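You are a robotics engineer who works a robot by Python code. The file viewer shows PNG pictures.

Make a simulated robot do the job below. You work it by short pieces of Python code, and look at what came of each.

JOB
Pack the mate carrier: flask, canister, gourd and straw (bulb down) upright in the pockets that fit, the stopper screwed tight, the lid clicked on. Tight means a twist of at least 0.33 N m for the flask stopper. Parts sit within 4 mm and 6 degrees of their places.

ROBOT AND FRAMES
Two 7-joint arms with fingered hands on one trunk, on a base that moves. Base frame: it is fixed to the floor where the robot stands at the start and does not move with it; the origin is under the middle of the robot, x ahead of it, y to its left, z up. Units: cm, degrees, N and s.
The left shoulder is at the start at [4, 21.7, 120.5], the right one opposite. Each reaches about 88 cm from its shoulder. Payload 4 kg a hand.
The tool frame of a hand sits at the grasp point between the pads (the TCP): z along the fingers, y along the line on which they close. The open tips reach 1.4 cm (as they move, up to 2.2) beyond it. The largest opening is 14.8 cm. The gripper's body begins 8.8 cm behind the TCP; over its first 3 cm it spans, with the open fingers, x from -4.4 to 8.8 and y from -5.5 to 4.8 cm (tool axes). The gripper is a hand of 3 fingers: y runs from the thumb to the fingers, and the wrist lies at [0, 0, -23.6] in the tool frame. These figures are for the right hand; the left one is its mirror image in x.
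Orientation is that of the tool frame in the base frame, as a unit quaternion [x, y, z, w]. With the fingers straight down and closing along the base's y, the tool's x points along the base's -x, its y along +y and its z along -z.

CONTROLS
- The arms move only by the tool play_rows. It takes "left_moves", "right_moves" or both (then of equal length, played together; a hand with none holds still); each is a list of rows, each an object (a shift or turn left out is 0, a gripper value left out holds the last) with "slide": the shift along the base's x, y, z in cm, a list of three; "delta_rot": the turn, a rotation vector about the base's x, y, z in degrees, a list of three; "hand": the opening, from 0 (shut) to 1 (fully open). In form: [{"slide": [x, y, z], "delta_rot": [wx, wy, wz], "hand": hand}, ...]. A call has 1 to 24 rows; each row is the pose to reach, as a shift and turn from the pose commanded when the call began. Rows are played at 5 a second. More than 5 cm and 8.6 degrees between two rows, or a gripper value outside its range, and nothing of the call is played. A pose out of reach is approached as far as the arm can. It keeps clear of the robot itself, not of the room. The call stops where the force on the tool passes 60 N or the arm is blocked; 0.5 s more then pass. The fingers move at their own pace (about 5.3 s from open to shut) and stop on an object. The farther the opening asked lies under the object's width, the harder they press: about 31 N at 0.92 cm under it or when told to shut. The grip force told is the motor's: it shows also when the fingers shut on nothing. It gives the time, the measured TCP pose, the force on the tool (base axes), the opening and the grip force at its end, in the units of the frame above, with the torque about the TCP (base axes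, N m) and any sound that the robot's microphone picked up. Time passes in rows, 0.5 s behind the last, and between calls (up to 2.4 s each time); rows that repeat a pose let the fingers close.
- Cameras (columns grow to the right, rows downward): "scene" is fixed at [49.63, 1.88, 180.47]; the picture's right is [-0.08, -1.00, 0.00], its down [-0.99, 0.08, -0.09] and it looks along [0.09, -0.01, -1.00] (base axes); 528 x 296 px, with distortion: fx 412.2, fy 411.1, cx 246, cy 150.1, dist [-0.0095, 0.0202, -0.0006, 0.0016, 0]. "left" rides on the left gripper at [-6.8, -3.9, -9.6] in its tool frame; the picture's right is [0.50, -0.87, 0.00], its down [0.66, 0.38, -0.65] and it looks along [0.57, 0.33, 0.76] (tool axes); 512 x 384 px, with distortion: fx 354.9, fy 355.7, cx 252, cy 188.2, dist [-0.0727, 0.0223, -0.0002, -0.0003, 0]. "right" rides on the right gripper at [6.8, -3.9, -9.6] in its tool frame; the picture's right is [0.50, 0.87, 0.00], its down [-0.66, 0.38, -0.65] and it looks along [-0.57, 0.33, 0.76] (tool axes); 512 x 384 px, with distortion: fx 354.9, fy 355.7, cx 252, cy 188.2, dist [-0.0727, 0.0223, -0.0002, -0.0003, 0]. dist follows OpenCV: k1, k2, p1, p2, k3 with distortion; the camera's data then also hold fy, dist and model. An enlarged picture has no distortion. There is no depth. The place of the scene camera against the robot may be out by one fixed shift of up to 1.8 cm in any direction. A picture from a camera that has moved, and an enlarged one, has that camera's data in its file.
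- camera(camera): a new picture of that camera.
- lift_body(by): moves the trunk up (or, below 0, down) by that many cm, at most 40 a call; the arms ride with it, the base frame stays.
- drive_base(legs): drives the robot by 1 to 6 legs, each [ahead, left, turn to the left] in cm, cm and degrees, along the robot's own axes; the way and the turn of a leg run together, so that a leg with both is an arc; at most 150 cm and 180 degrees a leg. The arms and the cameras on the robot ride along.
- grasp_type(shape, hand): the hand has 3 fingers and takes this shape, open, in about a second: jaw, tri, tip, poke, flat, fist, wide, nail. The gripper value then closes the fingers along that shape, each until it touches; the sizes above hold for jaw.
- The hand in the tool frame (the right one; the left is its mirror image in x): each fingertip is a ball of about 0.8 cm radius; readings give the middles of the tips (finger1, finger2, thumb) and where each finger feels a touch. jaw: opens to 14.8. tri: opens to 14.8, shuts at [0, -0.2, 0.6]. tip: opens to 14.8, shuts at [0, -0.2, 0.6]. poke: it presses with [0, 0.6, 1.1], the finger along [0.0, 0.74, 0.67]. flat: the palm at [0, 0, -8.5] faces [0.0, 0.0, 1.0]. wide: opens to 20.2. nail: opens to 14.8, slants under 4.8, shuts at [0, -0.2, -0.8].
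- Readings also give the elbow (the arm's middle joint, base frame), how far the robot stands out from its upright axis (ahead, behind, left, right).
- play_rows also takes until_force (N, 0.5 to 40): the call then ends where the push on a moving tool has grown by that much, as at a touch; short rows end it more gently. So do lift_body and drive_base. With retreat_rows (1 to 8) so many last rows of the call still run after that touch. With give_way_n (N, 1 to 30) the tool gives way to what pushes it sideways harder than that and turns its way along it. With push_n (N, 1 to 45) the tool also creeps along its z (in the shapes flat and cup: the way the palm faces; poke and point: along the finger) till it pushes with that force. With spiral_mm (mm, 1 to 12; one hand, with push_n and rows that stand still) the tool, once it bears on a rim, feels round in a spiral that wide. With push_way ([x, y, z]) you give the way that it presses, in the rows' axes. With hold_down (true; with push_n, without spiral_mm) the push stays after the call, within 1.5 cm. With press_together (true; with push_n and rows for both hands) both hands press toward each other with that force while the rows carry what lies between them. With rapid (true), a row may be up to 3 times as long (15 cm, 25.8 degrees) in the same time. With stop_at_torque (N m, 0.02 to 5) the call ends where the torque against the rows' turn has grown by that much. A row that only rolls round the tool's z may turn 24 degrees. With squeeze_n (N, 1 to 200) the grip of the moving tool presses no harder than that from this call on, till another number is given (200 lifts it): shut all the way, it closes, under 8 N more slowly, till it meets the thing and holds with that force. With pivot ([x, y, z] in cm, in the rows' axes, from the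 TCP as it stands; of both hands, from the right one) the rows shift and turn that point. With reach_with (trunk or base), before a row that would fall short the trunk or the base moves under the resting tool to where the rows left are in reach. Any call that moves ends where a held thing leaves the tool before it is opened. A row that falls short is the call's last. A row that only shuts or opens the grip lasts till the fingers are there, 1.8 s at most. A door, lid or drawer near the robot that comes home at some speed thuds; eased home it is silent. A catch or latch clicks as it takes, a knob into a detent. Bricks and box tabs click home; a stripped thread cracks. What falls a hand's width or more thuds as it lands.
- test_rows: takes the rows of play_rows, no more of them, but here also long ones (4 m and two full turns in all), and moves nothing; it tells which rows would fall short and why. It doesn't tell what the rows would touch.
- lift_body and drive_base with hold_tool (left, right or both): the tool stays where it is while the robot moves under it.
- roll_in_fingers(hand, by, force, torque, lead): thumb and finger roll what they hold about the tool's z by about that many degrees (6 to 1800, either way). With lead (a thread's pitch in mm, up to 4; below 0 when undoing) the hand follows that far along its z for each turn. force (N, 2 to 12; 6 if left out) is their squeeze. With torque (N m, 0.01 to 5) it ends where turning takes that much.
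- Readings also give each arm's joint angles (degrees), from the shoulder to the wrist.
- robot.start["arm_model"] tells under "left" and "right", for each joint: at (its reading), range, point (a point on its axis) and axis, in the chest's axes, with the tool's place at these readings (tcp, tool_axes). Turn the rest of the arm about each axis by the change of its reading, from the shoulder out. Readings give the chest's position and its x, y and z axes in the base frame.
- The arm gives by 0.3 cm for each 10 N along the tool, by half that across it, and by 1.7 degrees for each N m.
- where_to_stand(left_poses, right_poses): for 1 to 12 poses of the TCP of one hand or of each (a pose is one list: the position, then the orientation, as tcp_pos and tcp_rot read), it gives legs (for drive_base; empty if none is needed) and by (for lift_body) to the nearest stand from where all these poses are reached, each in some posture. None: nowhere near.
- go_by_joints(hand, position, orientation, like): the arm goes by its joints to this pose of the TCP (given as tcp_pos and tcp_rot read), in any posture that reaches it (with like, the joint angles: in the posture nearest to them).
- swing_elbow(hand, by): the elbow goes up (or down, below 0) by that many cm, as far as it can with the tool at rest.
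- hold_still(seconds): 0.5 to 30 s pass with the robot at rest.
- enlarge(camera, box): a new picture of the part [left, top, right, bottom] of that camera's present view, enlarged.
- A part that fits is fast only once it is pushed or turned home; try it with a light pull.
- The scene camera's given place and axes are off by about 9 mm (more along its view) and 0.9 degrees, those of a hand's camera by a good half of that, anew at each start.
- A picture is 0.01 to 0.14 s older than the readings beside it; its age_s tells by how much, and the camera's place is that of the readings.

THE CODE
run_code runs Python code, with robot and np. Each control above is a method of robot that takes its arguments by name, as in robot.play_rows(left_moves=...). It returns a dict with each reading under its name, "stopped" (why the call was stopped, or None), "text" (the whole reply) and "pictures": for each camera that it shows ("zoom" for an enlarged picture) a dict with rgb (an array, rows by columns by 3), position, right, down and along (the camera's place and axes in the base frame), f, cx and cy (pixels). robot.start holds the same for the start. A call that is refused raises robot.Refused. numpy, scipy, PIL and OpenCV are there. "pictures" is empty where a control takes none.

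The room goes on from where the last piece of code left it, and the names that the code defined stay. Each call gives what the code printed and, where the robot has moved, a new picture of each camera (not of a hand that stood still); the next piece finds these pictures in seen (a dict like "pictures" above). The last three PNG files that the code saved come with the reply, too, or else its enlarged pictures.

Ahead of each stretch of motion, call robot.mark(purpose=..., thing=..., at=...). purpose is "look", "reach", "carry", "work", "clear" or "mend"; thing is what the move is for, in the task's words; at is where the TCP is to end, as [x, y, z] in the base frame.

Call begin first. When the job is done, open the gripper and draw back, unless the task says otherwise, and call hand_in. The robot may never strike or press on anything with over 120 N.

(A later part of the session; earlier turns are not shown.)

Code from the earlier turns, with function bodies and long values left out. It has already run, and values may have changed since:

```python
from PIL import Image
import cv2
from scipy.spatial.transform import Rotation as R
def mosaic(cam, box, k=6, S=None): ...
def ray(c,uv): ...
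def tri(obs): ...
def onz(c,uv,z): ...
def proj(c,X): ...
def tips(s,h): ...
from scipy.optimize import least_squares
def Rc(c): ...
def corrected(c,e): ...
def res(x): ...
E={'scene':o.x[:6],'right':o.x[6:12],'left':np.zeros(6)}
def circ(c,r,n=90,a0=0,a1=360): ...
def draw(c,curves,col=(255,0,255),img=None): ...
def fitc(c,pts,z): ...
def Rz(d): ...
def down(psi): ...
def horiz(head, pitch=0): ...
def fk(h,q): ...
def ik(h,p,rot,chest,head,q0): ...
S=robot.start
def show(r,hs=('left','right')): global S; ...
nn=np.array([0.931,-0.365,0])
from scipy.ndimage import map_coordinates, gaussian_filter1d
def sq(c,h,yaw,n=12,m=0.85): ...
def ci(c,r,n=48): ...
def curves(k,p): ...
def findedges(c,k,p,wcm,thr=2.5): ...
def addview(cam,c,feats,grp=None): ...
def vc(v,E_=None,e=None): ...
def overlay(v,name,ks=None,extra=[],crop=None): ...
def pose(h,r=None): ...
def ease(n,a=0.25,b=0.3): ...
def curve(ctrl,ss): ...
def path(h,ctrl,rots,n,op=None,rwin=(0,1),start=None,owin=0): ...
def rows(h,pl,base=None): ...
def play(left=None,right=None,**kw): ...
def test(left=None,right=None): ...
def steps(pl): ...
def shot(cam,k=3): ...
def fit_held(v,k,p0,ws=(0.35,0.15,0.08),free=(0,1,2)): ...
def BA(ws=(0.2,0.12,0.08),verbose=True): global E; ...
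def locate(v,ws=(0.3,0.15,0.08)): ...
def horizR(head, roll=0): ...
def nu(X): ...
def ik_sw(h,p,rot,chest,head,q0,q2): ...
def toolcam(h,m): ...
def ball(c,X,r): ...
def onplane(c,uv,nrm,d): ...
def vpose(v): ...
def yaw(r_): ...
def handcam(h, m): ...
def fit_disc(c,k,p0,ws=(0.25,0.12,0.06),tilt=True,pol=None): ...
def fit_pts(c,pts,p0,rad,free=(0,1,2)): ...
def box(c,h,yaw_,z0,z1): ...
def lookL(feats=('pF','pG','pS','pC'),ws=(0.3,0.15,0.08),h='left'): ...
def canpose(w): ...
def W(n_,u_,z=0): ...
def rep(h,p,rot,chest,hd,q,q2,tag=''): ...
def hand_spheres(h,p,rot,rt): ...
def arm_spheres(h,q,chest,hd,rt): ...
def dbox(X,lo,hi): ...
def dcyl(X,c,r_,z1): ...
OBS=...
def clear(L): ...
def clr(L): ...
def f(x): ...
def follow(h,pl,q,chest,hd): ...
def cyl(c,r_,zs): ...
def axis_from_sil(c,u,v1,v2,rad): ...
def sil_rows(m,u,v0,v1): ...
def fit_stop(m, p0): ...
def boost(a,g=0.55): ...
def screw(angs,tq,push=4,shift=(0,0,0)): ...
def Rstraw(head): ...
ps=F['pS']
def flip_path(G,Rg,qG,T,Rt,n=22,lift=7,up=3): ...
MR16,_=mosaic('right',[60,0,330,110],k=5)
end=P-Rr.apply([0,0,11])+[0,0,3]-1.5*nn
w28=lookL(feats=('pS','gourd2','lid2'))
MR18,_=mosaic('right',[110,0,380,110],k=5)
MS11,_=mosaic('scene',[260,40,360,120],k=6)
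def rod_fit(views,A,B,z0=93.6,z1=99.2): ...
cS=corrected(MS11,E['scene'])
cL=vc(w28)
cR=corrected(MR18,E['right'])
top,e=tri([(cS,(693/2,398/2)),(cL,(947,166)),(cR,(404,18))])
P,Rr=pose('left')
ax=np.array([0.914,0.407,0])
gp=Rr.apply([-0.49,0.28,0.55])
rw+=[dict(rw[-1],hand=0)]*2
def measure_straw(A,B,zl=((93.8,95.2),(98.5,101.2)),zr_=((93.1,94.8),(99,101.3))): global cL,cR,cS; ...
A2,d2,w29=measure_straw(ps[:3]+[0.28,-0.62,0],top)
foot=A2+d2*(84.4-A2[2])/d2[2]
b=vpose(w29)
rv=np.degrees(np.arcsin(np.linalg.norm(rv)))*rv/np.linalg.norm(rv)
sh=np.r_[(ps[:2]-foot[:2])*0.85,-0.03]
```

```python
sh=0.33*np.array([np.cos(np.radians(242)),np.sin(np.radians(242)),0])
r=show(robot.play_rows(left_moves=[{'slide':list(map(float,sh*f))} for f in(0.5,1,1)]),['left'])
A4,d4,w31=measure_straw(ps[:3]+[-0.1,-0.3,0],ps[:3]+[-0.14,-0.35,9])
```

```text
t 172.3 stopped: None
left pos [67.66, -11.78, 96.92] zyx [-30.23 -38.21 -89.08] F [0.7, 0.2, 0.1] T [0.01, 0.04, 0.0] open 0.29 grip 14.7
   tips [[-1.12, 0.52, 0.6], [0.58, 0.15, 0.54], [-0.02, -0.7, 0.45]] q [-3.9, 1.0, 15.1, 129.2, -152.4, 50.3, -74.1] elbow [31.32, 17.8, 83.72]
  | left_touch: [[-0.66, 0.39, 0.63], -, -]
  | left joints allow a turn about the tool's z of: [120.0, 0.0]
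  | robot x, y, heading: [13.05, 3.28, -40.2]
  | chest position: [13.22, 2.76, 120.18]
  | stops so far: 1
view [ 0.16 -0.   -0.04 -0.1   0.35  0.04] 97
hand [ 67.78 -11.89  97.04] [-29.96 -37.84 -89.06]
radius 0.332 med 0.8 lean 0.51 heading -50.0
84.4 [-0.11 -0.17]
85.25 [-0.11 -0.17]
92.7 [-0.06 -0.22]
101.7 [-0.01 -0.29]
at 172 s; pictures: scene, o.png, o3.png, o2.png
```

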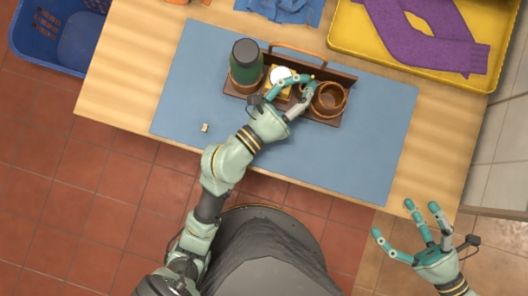

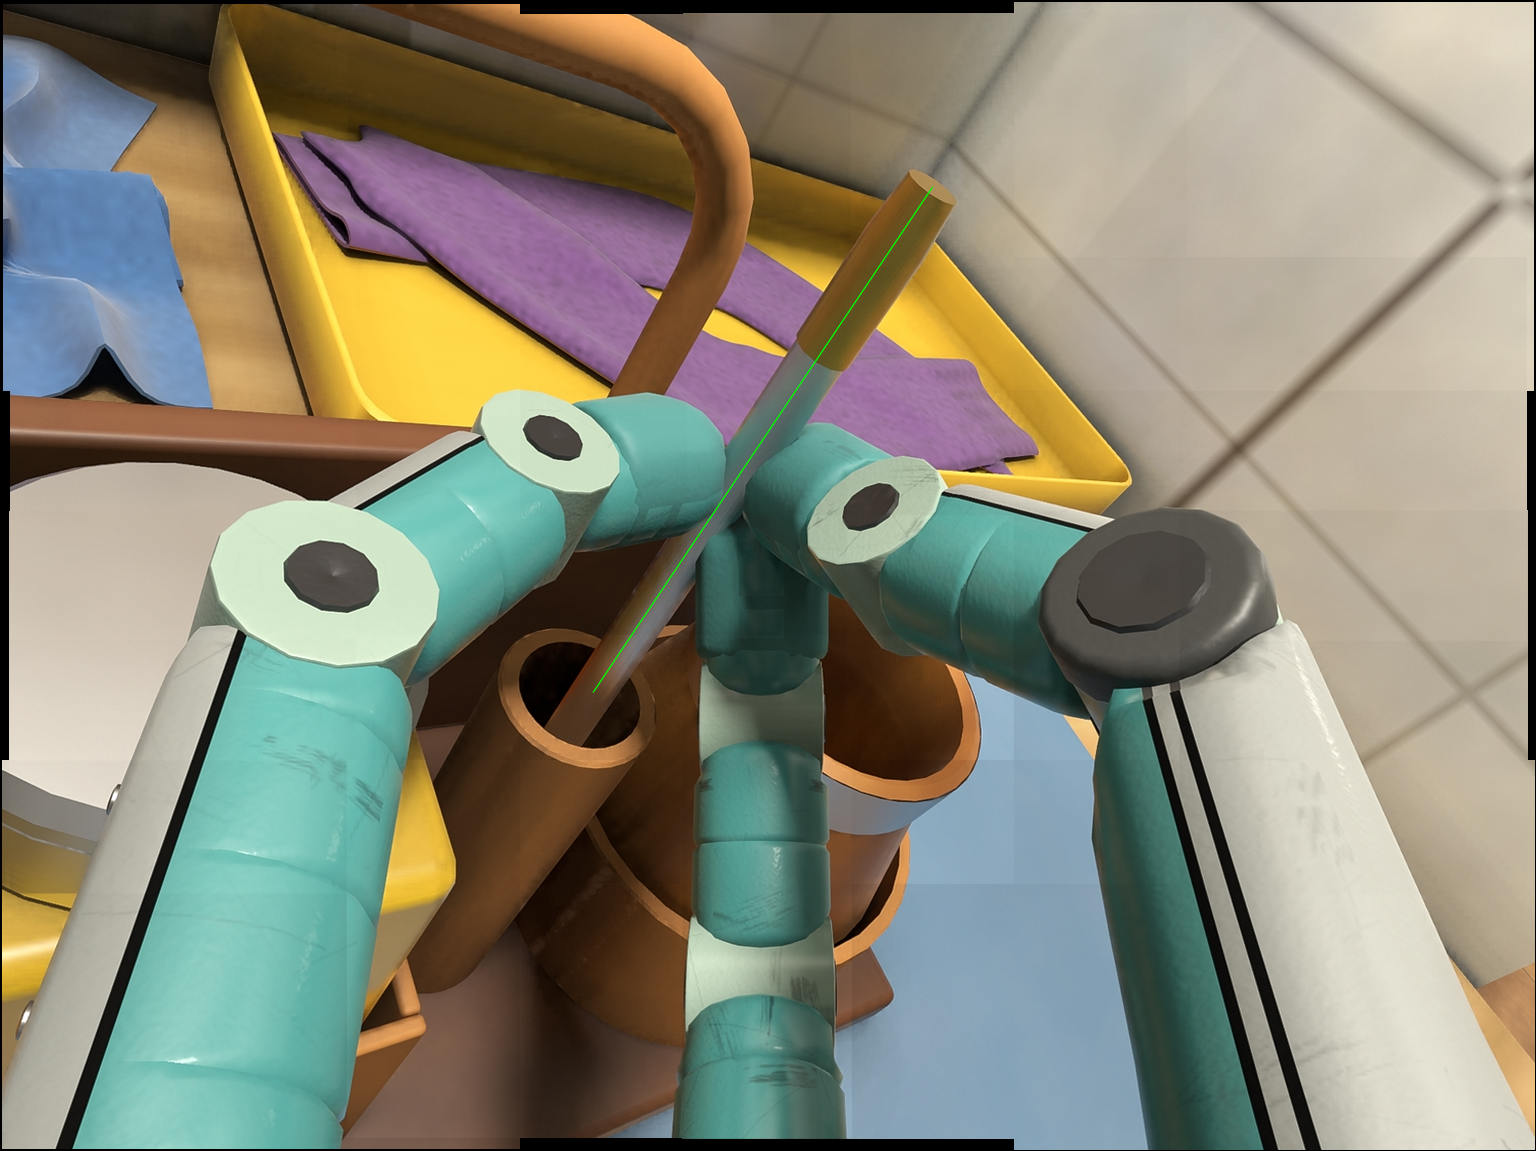

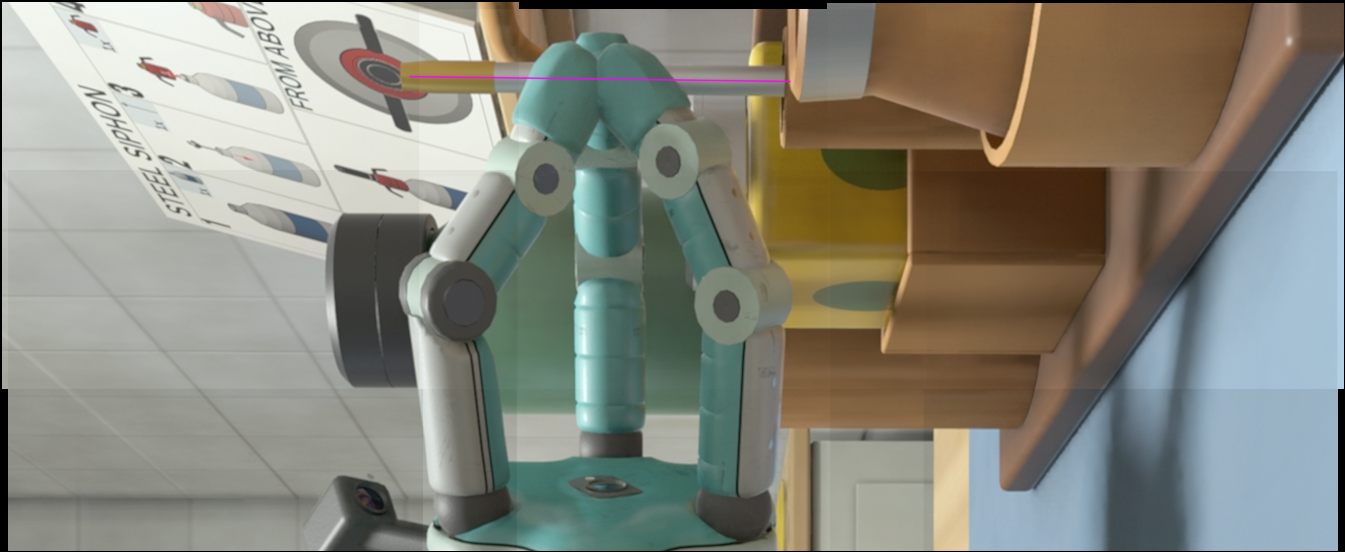

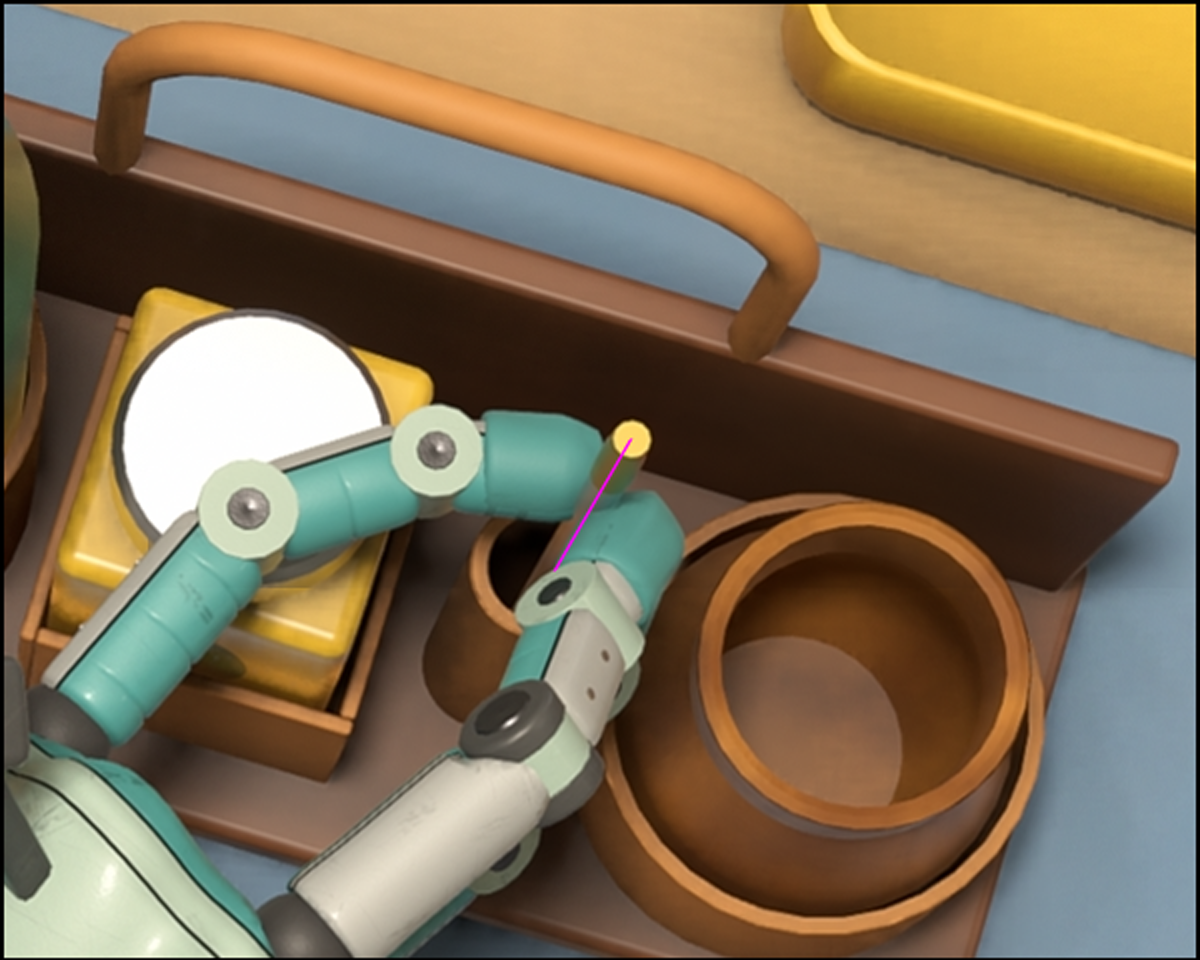

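```python
robot.mark(purpose='clear',thing='straw',at=[float(x) for x in end])
r=show(robot.play_rows(left_moves=[{'hand':0},{'hand':1.3/14.8},{'hand':3.4/14.8}],squeeze_n=2),['left'])
m,_=mosaic('scene',[260,40,360,120],k=6);c=corrected(m,E['scene'])
g=m['rgb'].astype(int);sub=g[170:270,250:370];mask=(sub[...,0]>215)&(sub[...,1]>160)&(sub[...,2]<150);ys,xs=np.nonzero(mask);print(len(ys))
tp=onz(c,(xs.mean()+250,ys.mean()+170),101.68) if len(ys)>30 else ps[:3]+[0,-.3,9];print(tp-ps[:3])
A5,d5,w32=measure_straw(np.r_[ps[:2]+0.48*(tp-ps[:3])[:2]+[-.05,-.09],ps[2]],tp,zl=((93.8,101),),zr_=((93.1,94.2),(100.2,101.3)))
```

```text
t 173.8 stopped: None
left pos [67.67, -11.81, 96.83] zyx [-30.23 -38.21 -89.08] F [0.0, -1.1, 0.0] T [0.01, 0.01, -0.02] open 3.53 grip 0.0
   tips [[-2.23, 1.26, 0.65], [2.18, 1.31, 0.61], [0.0, -2.5, 0.57]] q [-4.1, 0.9, 15.1, 129.3, -152.4, 50.2, -74.2] elbow [31.15, 17.61, 83.73]
  | left_mean force: [0.32, -0.02, 0.0]
  | right_mean force: [-0.07, 0.15, 0.11]
  | left joints allow a turn about the tool's z of: [120.0, 0.0]
  | robot x, y, heading: [13.05, 3.28, -40.2]
  | chest position: [13.22, 2.77, 120.18]
  | stops so far: 1
100
[-0.21 -0.19  8.98]
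view [ 0.25  0.07  0.11 -0.08  0.24  0.02] 139
hand [ 67.66 -11.89  97.03] [-29.89 -38.   -88.91]
radius 0.332 med 1.08 lean 2.75 heading -133.0
84.4 [0.33 0.22]
85.25 [0.3  0.19]
92.7 [ 0.06 -0.07]
101.7 [-0.24 -0.39]
at 174 s; pictures: scene, left, o.png, o3.png, o2.png
```

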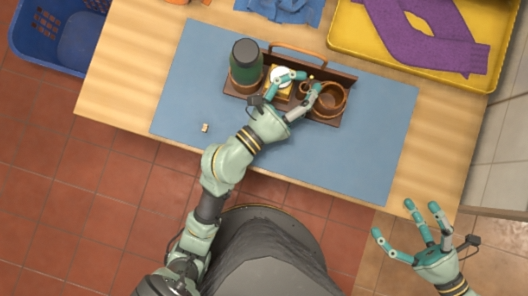

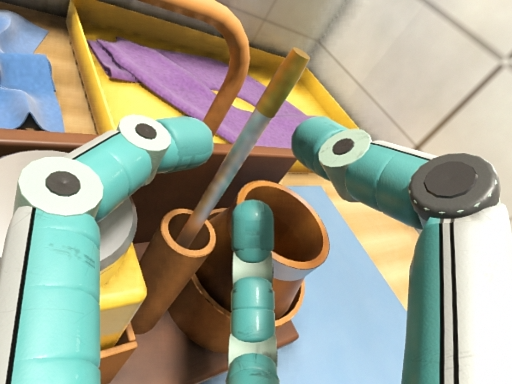

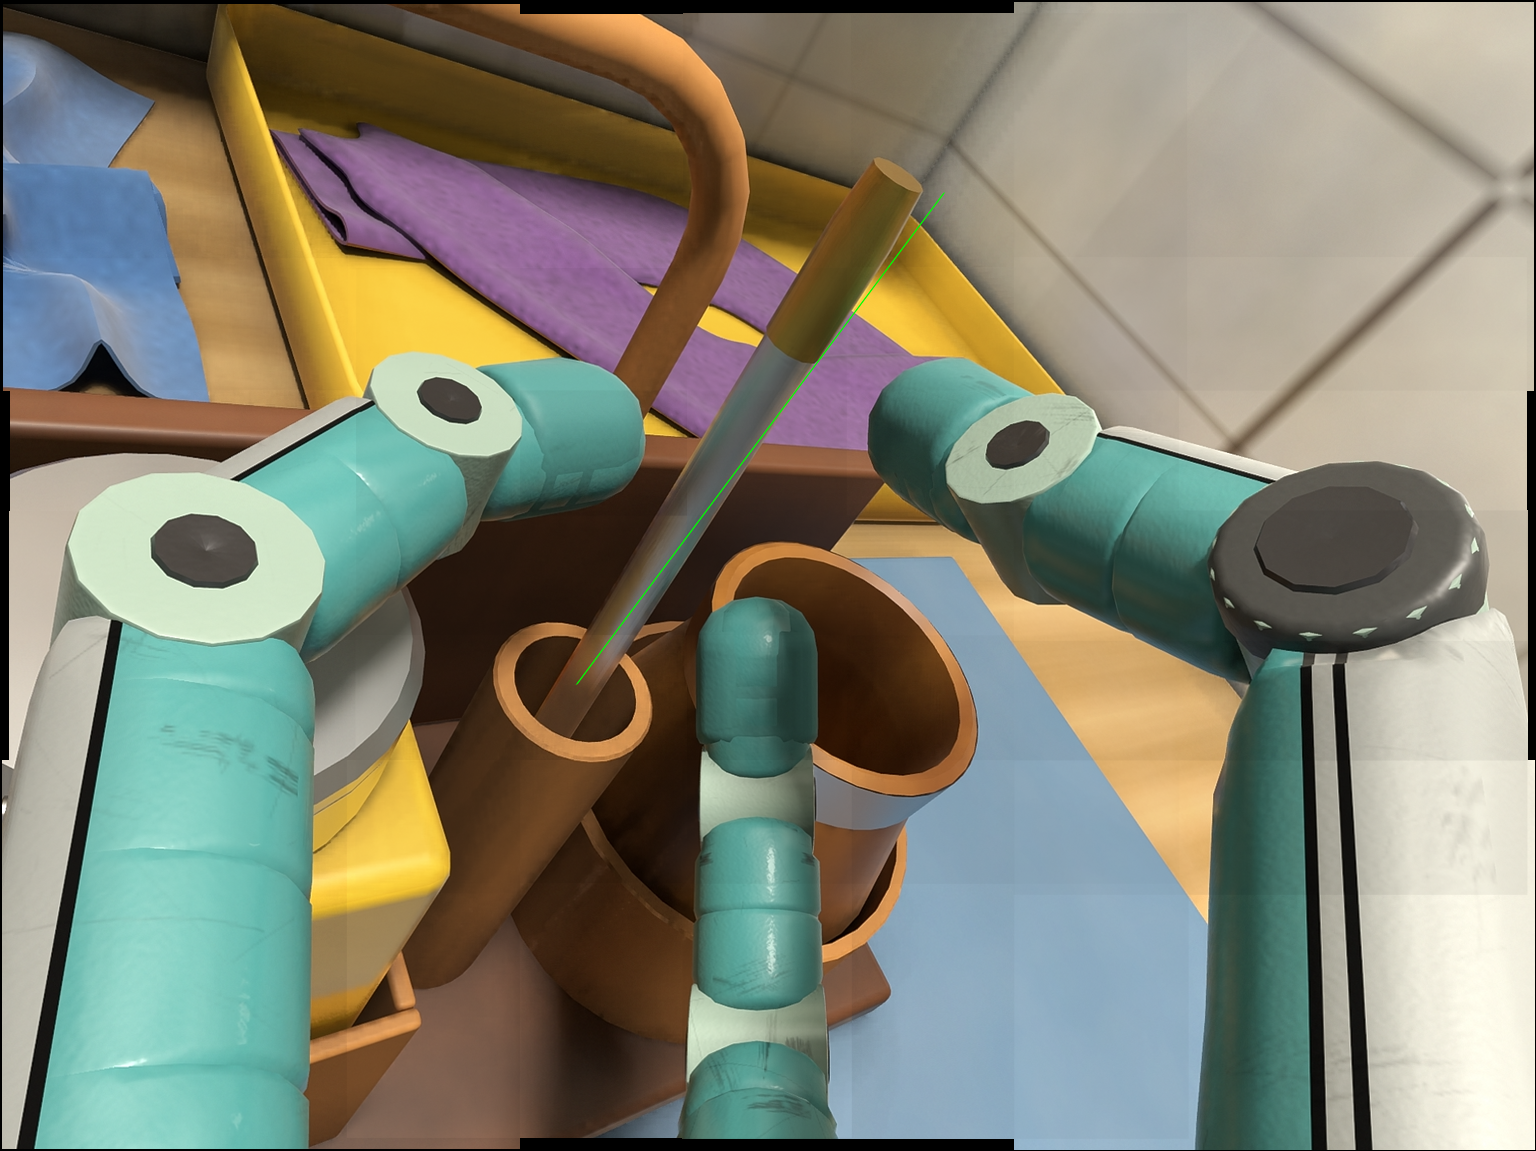

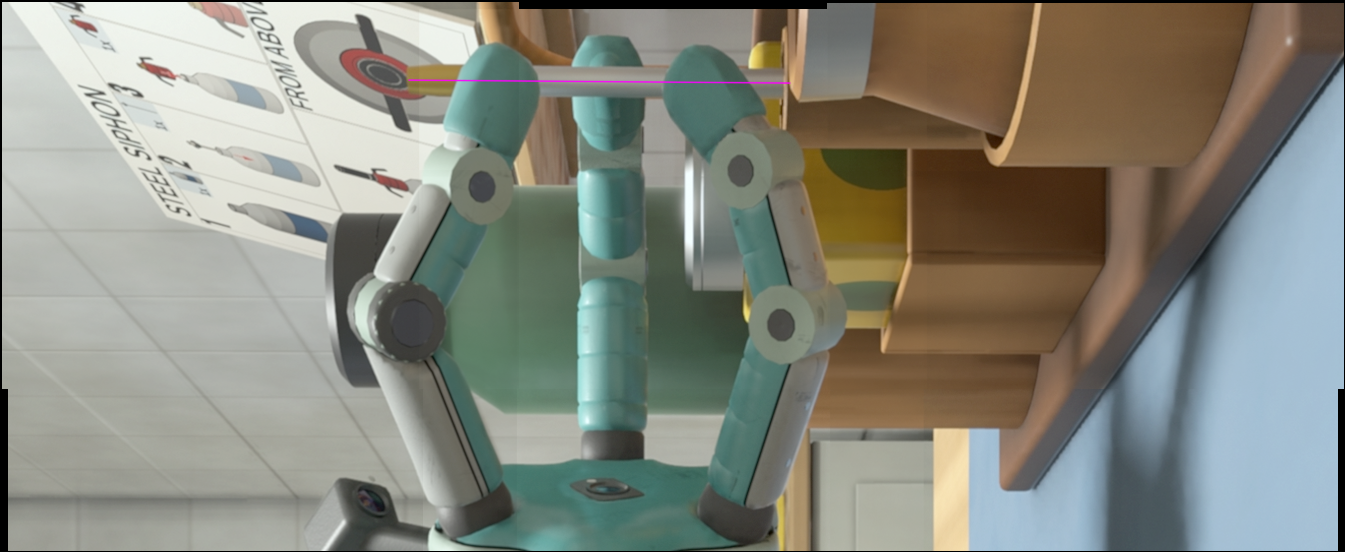

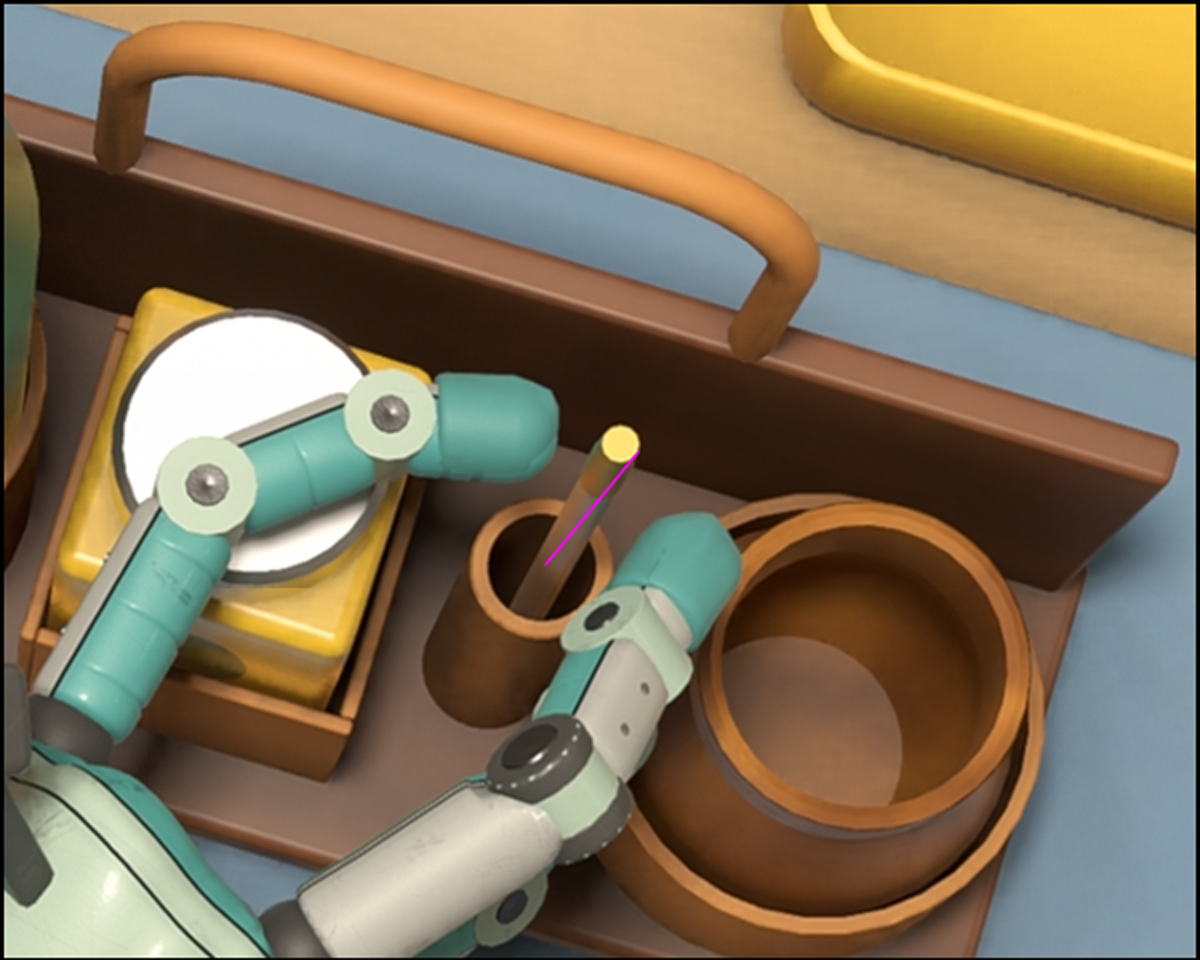

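```python
P,Rr=pose('left'); print(P, Rr.as_matrix())
print(S['text'][:2500])
```

```text
[ 67.67 -11.81  96.83] [[-0.68  0.4   0.62]
 [-0.53  0.33 -0.79]
 [-0.51 -0.86 -0.01]]
t: 173.8
left_tcp_pos: [67.67, -11.81, 96.83]
left_tcp_rot: [-0.046, 0.71, -0.579, 0.398]
left_ft_force: [0.0, -1.1, 0.0]
left_mean force: [0.32, -0.02, 0.0]
left_wrist_torque: [0.01, 0.01, -0.02]
left_opening: 3.53
left_grip_force: 0.0
left_shape: jaw
left_fingertips: [[-2.23, 1.26, 0.65], [2.18, 1.31, 0.61], [0.0, -2.5, 0.57]]
left_joint angles: [-4.1, 0.9, 15.1, 129.3, -152.4, 50.2, -74.2]
left_elbow: [31.15, 17.61, 83.73]
right_tcp_pos: [39.6, -30.12, 94.36]
right_tcp_rot: [-0.489, 0.511, -0.2, 0.679]
right_ft_force: [0.6, 0.6, -0.6]
right_mean force: [-0.07, 0.15, 0.11]
right_wrist_torque: [0.04, 0.02, 0.0]
right_opening: 12.81
right_grip_force: 0.0
right_shape: jaw
right_fingertips: [[6.16, 3.5, 0.59], [-6.21, 3.59, 0.6], [0.0, -7.11, 0.64]]
right_joint angles: [8.1, 45.4, -32.1, 117.2, -65.8, 31.0, -56.7]
right_elbow: [-9.07, -39.38, 94.25]
left joints allow a turn about the tool's z of: [120.0, 0.0]
trunk travel left (down, up): [-37.4, 13.2]
robot x, y, heading: [13.05, 3.28, -40.2]
stands out: [53.5, 27.6, 34.4, 54.7]
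chest position: [13.22, 2.77, 120.18]
chest axes: [[0.763, -0.6464, -0.0025], [0.6464, 0.763, 0.0007], [0.0014, -0.0021, 1.0]]
stops so far: 1
at 174 s; pictures: none, as the robot has not moved
```

```python
print(list(OBS.keys()))
zt=Rr.apply([0,0,1])
def straw_d(X):
    a=np.array([ps[0],ps[1]-0.1]); 
    z=np.clip(X[2],84.4,103); return np.linalg.norm([X[0]-a[0],X[1]-a[1],X[2]-z])-0.4
def flask_d(X):
    dr=np.hypot(X[0]-73.5,X[1]-0.75)-3.5; dz=X[2]-106
    return np.hypot(max(dr,0),max(dz,0)) if (dr>0 or dz>0) else max(dr,dz)
for nm,ctrl in dict(a=[P-3*zt+[0,0,.4],P-7*zt+[0,0,1.5]-0.5*nn,P-11*zt+[0,0,3]-1.5*nn],
                    b=[P-3*zt+[0,0,.4],P-7*zt+[0,0,1.5]-0.5*nn,P-13*zt+[0,0,4]-2*nn]).items():
    pl=path('left',ctrl,Rr,12)
    print(nm)
    for p_,r_,o_ in pl:
        L=hand_spheres('left',p_,r_,2.5)
        print(np.round(p_,1),'straw',round(min(straw_d(X)-s for X,s in L),1),'flask',round(min(flask_d(X)-s for X,s in L),1),clear(L))
    test(left=pl)
```

```text
['wall', 'table', 'flask', 'carrier']
a
[ 67.4 -11.5  96.9] straw 0.5 flask 2.2 {'wall': 42.1, 'table': 7.7, 'flask': 2.2, 'carrier': 0.6}
[ 66.9 -10.9  97. ] straw 0.8 flask 2.1 {'wall': 42.5, 'table': 7.8, 'flask': 2.2, 'carrier': 0.8}
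[66.1 -9.9 97.2] straw 1.7 flask 2.2 {'wall': 43.1, 'table': 8.0, 'flask': 2.2, 'carrier': 1.0}
[65.3 -8.9 97.5] straw 2.9 flask 2.5 {'wall': 43.7, 'table': 8.3, 'flask': 2.5, 'carrier': 1.4}
[64.4 -7.9 97.8] straw 4.1 flask 3.1 {'wall': 44.4, 'table': 8.6, 'flask': 3.1, 'carrier': 2.2}
[63.5 -6.9 98.2] straw 5.3 flask 3.7 {'wall': 44.9, 'table': 9.0, 'flask': 3.8, 'carrier': 3.0}
[62.6 -5.9 98.6] straw 6.6 flask 4.3 {'wall': 45.5, 'table': 9.4, 'flask': 4.4, 'carrier': 4.0}
[61.8 -5.  98.9] straw 7.8 flask 4.9 {'wall': 46.1, 'table': 9.7, 'flask': 4.9, 'carrier': 5.1}
[60.9 -4.1 99.3] straw 9.1 flask 5.6 {'wall': 46.6, 'table': 10.1, 'flask': 5.7, 'carrier': 6.3}
[60.2 -3.3 99.7] straw 10.1 flask 6.3 {'wall': 47.0, 'table': 10.5, 'flask': 6.3, 'carrier': 7.2}
[59.7 -2.8 99.9] straw 10.7 flask 6.8 {'wall': 47.3, 'table': 10.7, 'flask': 6.8, 'carrier': 7.9}
[ 59.5  -2.6 100. ] straw 11.0 flask 7.0 {'wall': 47.4, 'table': 10.8, 'flask': 7.0, 'carrier': 8.2}
left hand would fall short: row 9, 10, 11, 12 (row 9: joint 4 at its end (1 is at the shoulder); short by 0.8 cm and 0.0 degrees; the last pose is in reach with the trunk moved by 5.0 cm; with reach_with the robot looks for a place from which the rows are in reach)
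left fingertips at the last pose, as now bent (base frame): [[61.8, -1.6, 100.1], [58.8, -3.9, 97.8], [58.8, -4.0, 102.2]]
b
[ 67.4 -11.4  96.9] straw 0.5 flask 2.2 {'wall': 42.1, 'table': 7.7, 'flask': 2.2, 'carrier': 0.6}
[ 66.8 -10.7  97.1] straw 1.0 flask 2.1 {'wall': 42.6, 'table': 7.9, 'flask': 2.1, 'carrier': 0.8}
[65.8 -9.5 97.3] straw 2.1 flask 2.3 {'wall': 43.3, 'table': 8.1, 'flask': 2.3, 'carrier': 1.1}
[64.8 -8.3 97.7] straw 3.6 flask 2.8 {'wall': 44.1, 'table': 8.5, 'flask': 2.8, 'carrier': 1.8}
[63.7 -7.1 98.1] straw 5.0 flask 3.6 {'wall': 44.8, 'table': 8.9, 'flask': 3.6, 'carrier': 2.8}
[62.6 -5.9 98.6] straw 6.5 flask 4.3 {'wall': 45.5, 'table': 9.4, 'flask': 4.4, 'carrier': 4.0}
[61.6 -4.8 99.1] straw 8.0 flask 5.1 {'wall': 46.2, 'table': 9.9, 'flask': 5.1, 'carrier': 5.4}
[60.5 -3.7 99.6] straw 9.6 flask 6.0 {'wall': 46.8, 'table': 10.4, 'flask': 6.0, 'carrier': 6.8}
[ 59.4  -2.6 100.2] straw 11.1 flask 7.0 {'wall': 47.5, 'table': 11.0, 'flask': 7.0, 'carrier': 8.3}
[ 58.6  -1.7 100.6] straw 12.3 flask 7.9 {'wall': 48.0, 'table': 11.4, 'flask': 7.9, 'carrier': 9.5}
[ 58.   -1.1 100.9] straw 13.1 flask 8.5 {'wall': 48.3, 'table': 11.7, 'flask': 8.6, 'carrier': 10.4}
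[ 57.8  -0.9 101. ] straw 13.4 flask 8.8 {'wall': 48.5, 'table': 11.8, 'flask': 8.9, 'carrier': 10.7}
left hand would fall short: row 8, 9, 10, 11, 12 (row 8: joint 4 at its end (1 is at the shoulder); short by 1.5 cm and 0.0 degrees; the last pose is in reach with the trunk moved by 5.0 cm; with reach_with the robot looks for a place from which the rows are in reach)
left fingertips at the last pose, as now bent (base frame): [[60.1, 0.2, 101.1], [57.1, -2.2, 98.9], [57.1, -2.2, 103.2]]
at 174 s; pictures: scene
```

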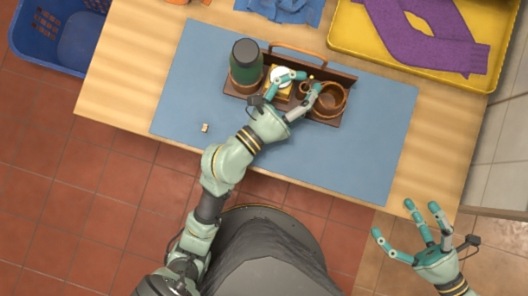

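```python
from PIL import Image
Image.fromarray(np.vstack([robot.start['pictures']['scene']['rgb'],seen['scene']['rgb']])).resize((1056,1184),Image.LANCZOS).save('cmp.png')
opts=dict(
 c=([P-3*zt+[0,0,.4],P-6*zt+[0,0,1.0],P-9.5*zt+[0,0,1.2]-0.5*nn],Rr),
 d=([P-3*zt+[0,0,.4],P-7*zt+[0,0,1.2]-0.5*nn,P-11*zt+[0,0,1.5]-1*nn],R.from_euler('z',-15,degrees=True)*Rr),
 e=([P-3*zt+[0,0,.4],P-7*zt+[0,0,1.2]-1.5*nn,P-11*zt+[0,0,1.5]-3*nn],R.from_euler('z',-25,degrees=True)*Rr),
 f=([P-3*zt+[0,0,.4],P-7*zt+[0,0,1.0]-0.5*nn,P-11*zt+[0,0,1.0]-1*nn],Rr))
PL={}
for nm,(ctrl,rr) in opts.items():
    pl=path('left',ctrl,rr,12,rwin=(0.3,1));PL[nm]=pl
    Ls=[hand_spheres('left',p_,r_,2.5) for p_,r_,o_ in pl]
    print(nm,[round(min(flask_d(X)-s for X,s in L),1) for L in Ls],[clear(L)['carrier'] for L in Ls])
    test(left=pl)
```

```text
c [np.float64(2.2), np.float64(2.1), np.float64(2.1), np.float64(2.3), np.float64(2.5), np.float64(3.0), np.float64(3.5), np.float64(4.0), np.float64(4.4), np.float64(4.8), np.float64(5.1), np.float64(5.2)] [0.6, 0.7, 0.9, 1.1, 1.5, 2.0, 2.5, 3.2, 3.9, 4.6, 5.0, 5.2]
every row is in reach
left fingertips at the last pose, as now bent (base frame): [[63.7, -3.1, 98.3], [60.7, -5.4, 96.0], [60.7, -5.5, 100.4]]
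d [np.float64(2.2), np.float64(2.1), np.float64(2.2), np.float64(2.4), np.float64(2.7), np.float64(3.1), np.float64(3.6), np.float64(4.1), np.float64(4.7), np.float64(5.2), np.float64(5.5), np.float64(5.7)] [0.6, 0.8, 1.0, 1.2, 1.8, 2.5, 3.3, 4.1, 5.0, 5.8, 6.3, 6.6]
every row is in reach
left fingertips at the last pose, as now bent (base frame): [[62.5, -2.4, 98.6], [59.0, -3.9, 96.3], [59.0, -3.9, 100.7]]
e [np.float64(2.2), np.float64(2.1), np.float64(2.3), np.float64(2.7), np.float64(3.0), np.float64(3.5), np.float64(4.1), np.float64(4.8), np.float64(5.5), np.float64(6.2), np.float64(6.6), np.float64(6.8)] [0.6, 0.8, 1.0, 1.5, 2.3, 3.1, 4.1, 5.2, 6.3, 7.3, 7.8, 8.1]
every row is in reach
left fingertips at the last pose, as now bent (base frame): [[60.6, -2.1, 98.6], [57.0, -3.0, 96.3], [56.9, -3.0, 100.7]]
f [np.float64(2.2), np.float64(2.1), np.float64(2.2), np.float64(2.4), np.float64(2.9), np.float64(3.6), np.float64(4.2), np.float64(4.7), np.float64(5.3), np.float64(5.9), np.float64(6.3), np.float64(6.5)] [0.6, 0.8, 0.9, 1.2, 1.9, 2.5, 3.2, 4.1, 5.1, 6.0, 6.5, 6.8]
every row is in reach
left fingertips at the last pose, as now bent (base frame): [[62.3, -1.8, 98.1], [59.3, -4.1, 95.8], [59.3, -4.1, 100.2]]
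at 174 s; pictures: scene, cmp.png
```

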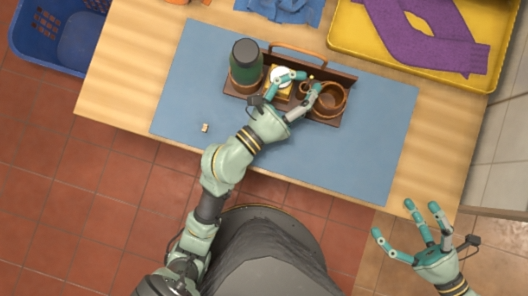

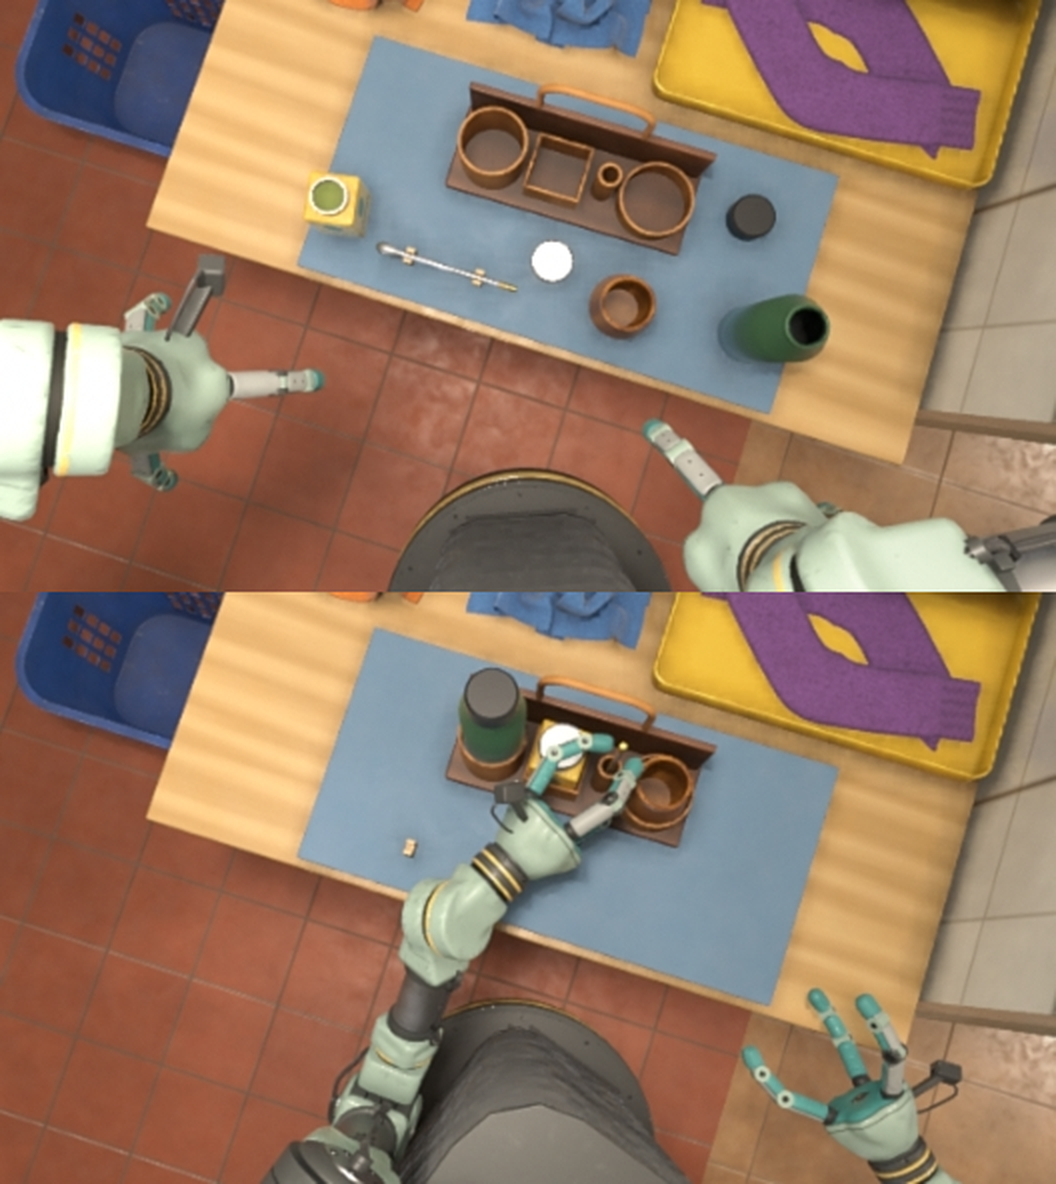

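```python
ctrl=[P-3*zt+[0,0,.4],P-7.5*zt+[0,0,1.2]-1.5*nn,P-13*zt+[0,0,1.5]-4.5*nn]
for ang in (-25,-30,-35):
    rr=R.from_euler('z',ang,degrees=True)*Rr
    pl=path('left',ctrl,rr,13,op=7,rwin=(0.25,1),owin=0.35);PL[ang]=pl
    Ls=[hand_spheres('left',p_,r_,2.5 if o_ is None else 4.3) for p_,r_,o_ in pl]
    print(ang,[float(round(min(flask_d(X)-s for X,s in L),1)) for L in Ls],[clear(L)['carrier'] for L in Ls],[float(round(min(straw_d(X)-s for X,s in L),1)) for L in Ls])
    test(left=pl)
print(rows('left',PL[-30]))
```

```text
-25 [2.2, 2.1, 2.3, 2.9, 2.5, 3.0, 3.7, 4.6, 5.6, 6.7, 7.5, 8.1, 8.4] [0.6, 0.8, 1.0, 1.7, 2.0, 2.9, 4.0, 5.3, 6.6, 8.0, 9.0, 9.7, 10.0] [0.5, 1.0, 2.1, 3.5, 5.4, 6.6, 7.8, 9.1, 10.4, 11.8, 12.8, 13.5, 13.8]
every row is in reach
left fingertips at the last pose, as now bent (base frame): [[58.0, 0.0, 98.6], [54.3, -0.9, 96.4], [54.3, -0.9, 100.7]]
-30 [2.2, 2.1, 2.3, 2.8, 2.4, 2.9, 3.6, 4.4, 5.4, 6.4, 7.3, 7.8, 8.1] [0.6, 0.8, 1.0, 1.7, 2.0, 2.8, 3.9, 5.1, 6.5, 7.8, 8.8, 9.5, 9.8] [0.5, 1.0, 2.1, 3.5, 5.3, 6.5, 7.6, 8.9, 10.2, 11.5, 12.5, 13.2, 13.5]
every row is in reach
left fingertips at the last pose, as now bent (base frame): [[58.0, -0.2, 98.6], [54.3, -0.8, 96.4], [54.2, -0.8, 100.7]]
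-35 [2.2, 2.1, 2.3, 2.8, 2.4, 2.9, 3.5, 4.3, 5.2, 6.3, 7.1, 7.6, 7.9] [0.6, 0.8, 1.0, 1.7, 2.0, 2.8, 3.8, 5.0, 6.3, 7.6, 8.7, 9.3, 9.5] [0.5, 1.0, 2.1, 3.5, 5.3, 6.3, 7.5, 8.7, 10.0, 11.2, 12.2, 12.9, 13.2]
every row is in reach
left fingertips at the last pose, as now bent (base frame): [[58.0, -0.5, 98.6], [54.2, -0.7, 96.4], [54.2, -0.7, 100.7]]
[{'slide': [-0.28473279524384054, 0.35810656595043966, 0.06679023474768542], 'delta_rot': [0.0, 0.0, 0.0]}, {'slide': [-0.9008111674882571, 1.1091972552784135, 0.20879857171773608], 'delta_rot': [0.0, 0.0, 0.0]}, {'slide': [-1.8695501018775786, 2.228363276235621, 0.4255669443367225], 'delta_rot': [0.0, 0.0, 0.0]}, {'slide': [-3.0058819118330717, 3.452496243713968, 0.6704807075910395], 'delta_rot': [3.578152465875938e-15, -7.95144992416875e-16, -0.7914702669723765]}, {'slide': [-4.18770529345408, 4.633257566163338, 0.9129254940930451], 'delta_rot': [5.36870891905294e-15, 7.953642843041394e-15, -4.727664557522561], 'hand': 0.47297297297297297}, {'slide': [-5.41096388658508, 5.781771628354822, 1.0978102368665503], 'delta_rot': [-6.367173776391826e-15, -1.0346657386636717e-14, -8.663858848072744], 'hand': 0.47297297297297297}, {'slide': [-6.653641161010015, 6.915681299406795, 1.2390843623792165], 'delta_rot': [1.9918579660075737e-15, 4.780459118418177e-15, -12.60005313862292], 'hand': 0.47297297297297297}, {'slide': [-7.906421850351499, 8.041188244880647, 1.3565282800369545], 'delta_rot': [-1.11706711160407e-14, -4.787430478303157e-15, -16.536247429173105], 'hand': 0.47297297297297297}, {'slide': [-9.165624604169757, 9.161041913415893, 1.4583823503934639], 'delta_rot': [2.3981529936000918e-15, 3.197537324800122e-15, -20.472441719723278], 'hand': 0.47297297297297297}, {'slide': [-10.387123486124736, 10.239568881928433, 1.5461368383984393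], 'delta_rot': [-9.613418051092034e-15, -9.613418051092034e-15, -24.277265525826348], 'hand': 0.47297297297297297}, {'slide': [-11.325748249761354, 11.064294939078122, 1.6078479546670366], 'delta_rot': [-8.026513658346004e-15, -1.605302731669201e-14, -27.19406749917175], 'hand': 0.47297297297297297}, {'slide': [-11.94047219011199, 11.602835499886883, 1.646011585160963], 'delta_rot': [-6.430004610308002e-15, -6.430004610308002e-15, -29.101645657229636], 'hand': 0.47297297297297297}, {'slide': [-12.230181654750012, 11.856251711487898, 1.6634457189549323], 'delta_rot': [-3.217179277278609e-15, -9.651537831835827e-15, -29.999999999999996], 'hand': 0.47297297297297297}]
at 174 s; pictures: scene
```

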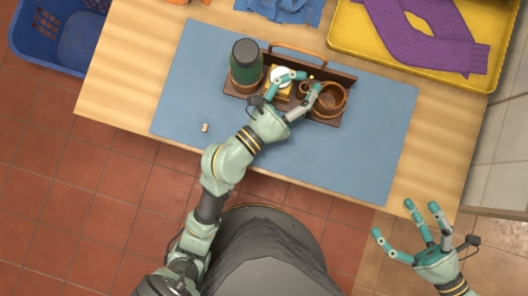

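```python
pl=PL[-25]
robot.mark(purpose='clear',thing='straw',at=[float(x) for x in pl[-1][0]])
r=play(left=pl)
```

```text
t 176.9 stopped: None
left pos [55.48, 0.12, 98.73] zyx [-30.38 -13.52 -89.46] F [0.0, 0.5, -0.7] T [0.02, -0.04, -0.01] open 7.01 grip 0.1
   tips [[-3.64, 2.12, 0.64], [3.71, 2.2, 0.55], [-0.07, -4.35, 0.62]] q [-32.0, 22.1, 29.5, 138.0, -94.3, 50.5, -99.6] elbow [27.92, 38.45, 90.72]
  | left joints allow a turn about the tool's z of: [70.0, -280.0]
  | robot x, y, heading: [13.05, 3.28, -40.2]
  | chest position: [13.01, 2.76, 120.17]
  | stops so far: 1
at 177 s; pictures: scene, left
```

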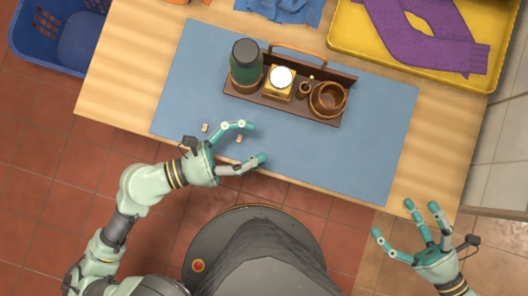

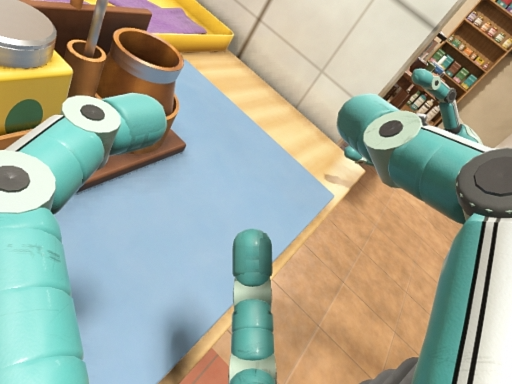

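```python
m,_=mosaic('scene',[210,25,370,135],k=6);cS=corrected(m,E['scene'])
Image.fromarray(cS['rgb']).save('o2.png')
m,_=mosaic('right',[110,0,380,110],k=5)
for k in('position','right','down','along'): m[k]=MR18[k]
cR=corrected(m,E['right']);cR['cy']-=2;cR['cx']-=2
ln=[np.array([ps[:3]+[0,-0.12,0],ps[:3]+[-0.04,-0.12,9]])]
Image.fromarray(draw(cR,ln,img=boost(cR['rgb'],.7))).save('o3.png')
w=lookL(feats=('pS','gourd2','lid2'));overlay(w,'o.png',extra=ln)
```

```text
view [ 0.03 -0.05 -0.02 -0.06  0.1   0.14] 149
hand [55.53  0.04 98.71] [-30.46 -13.27 -89.5 ]
at 177 s; pictures: o2.png, o3.png, o.png
```

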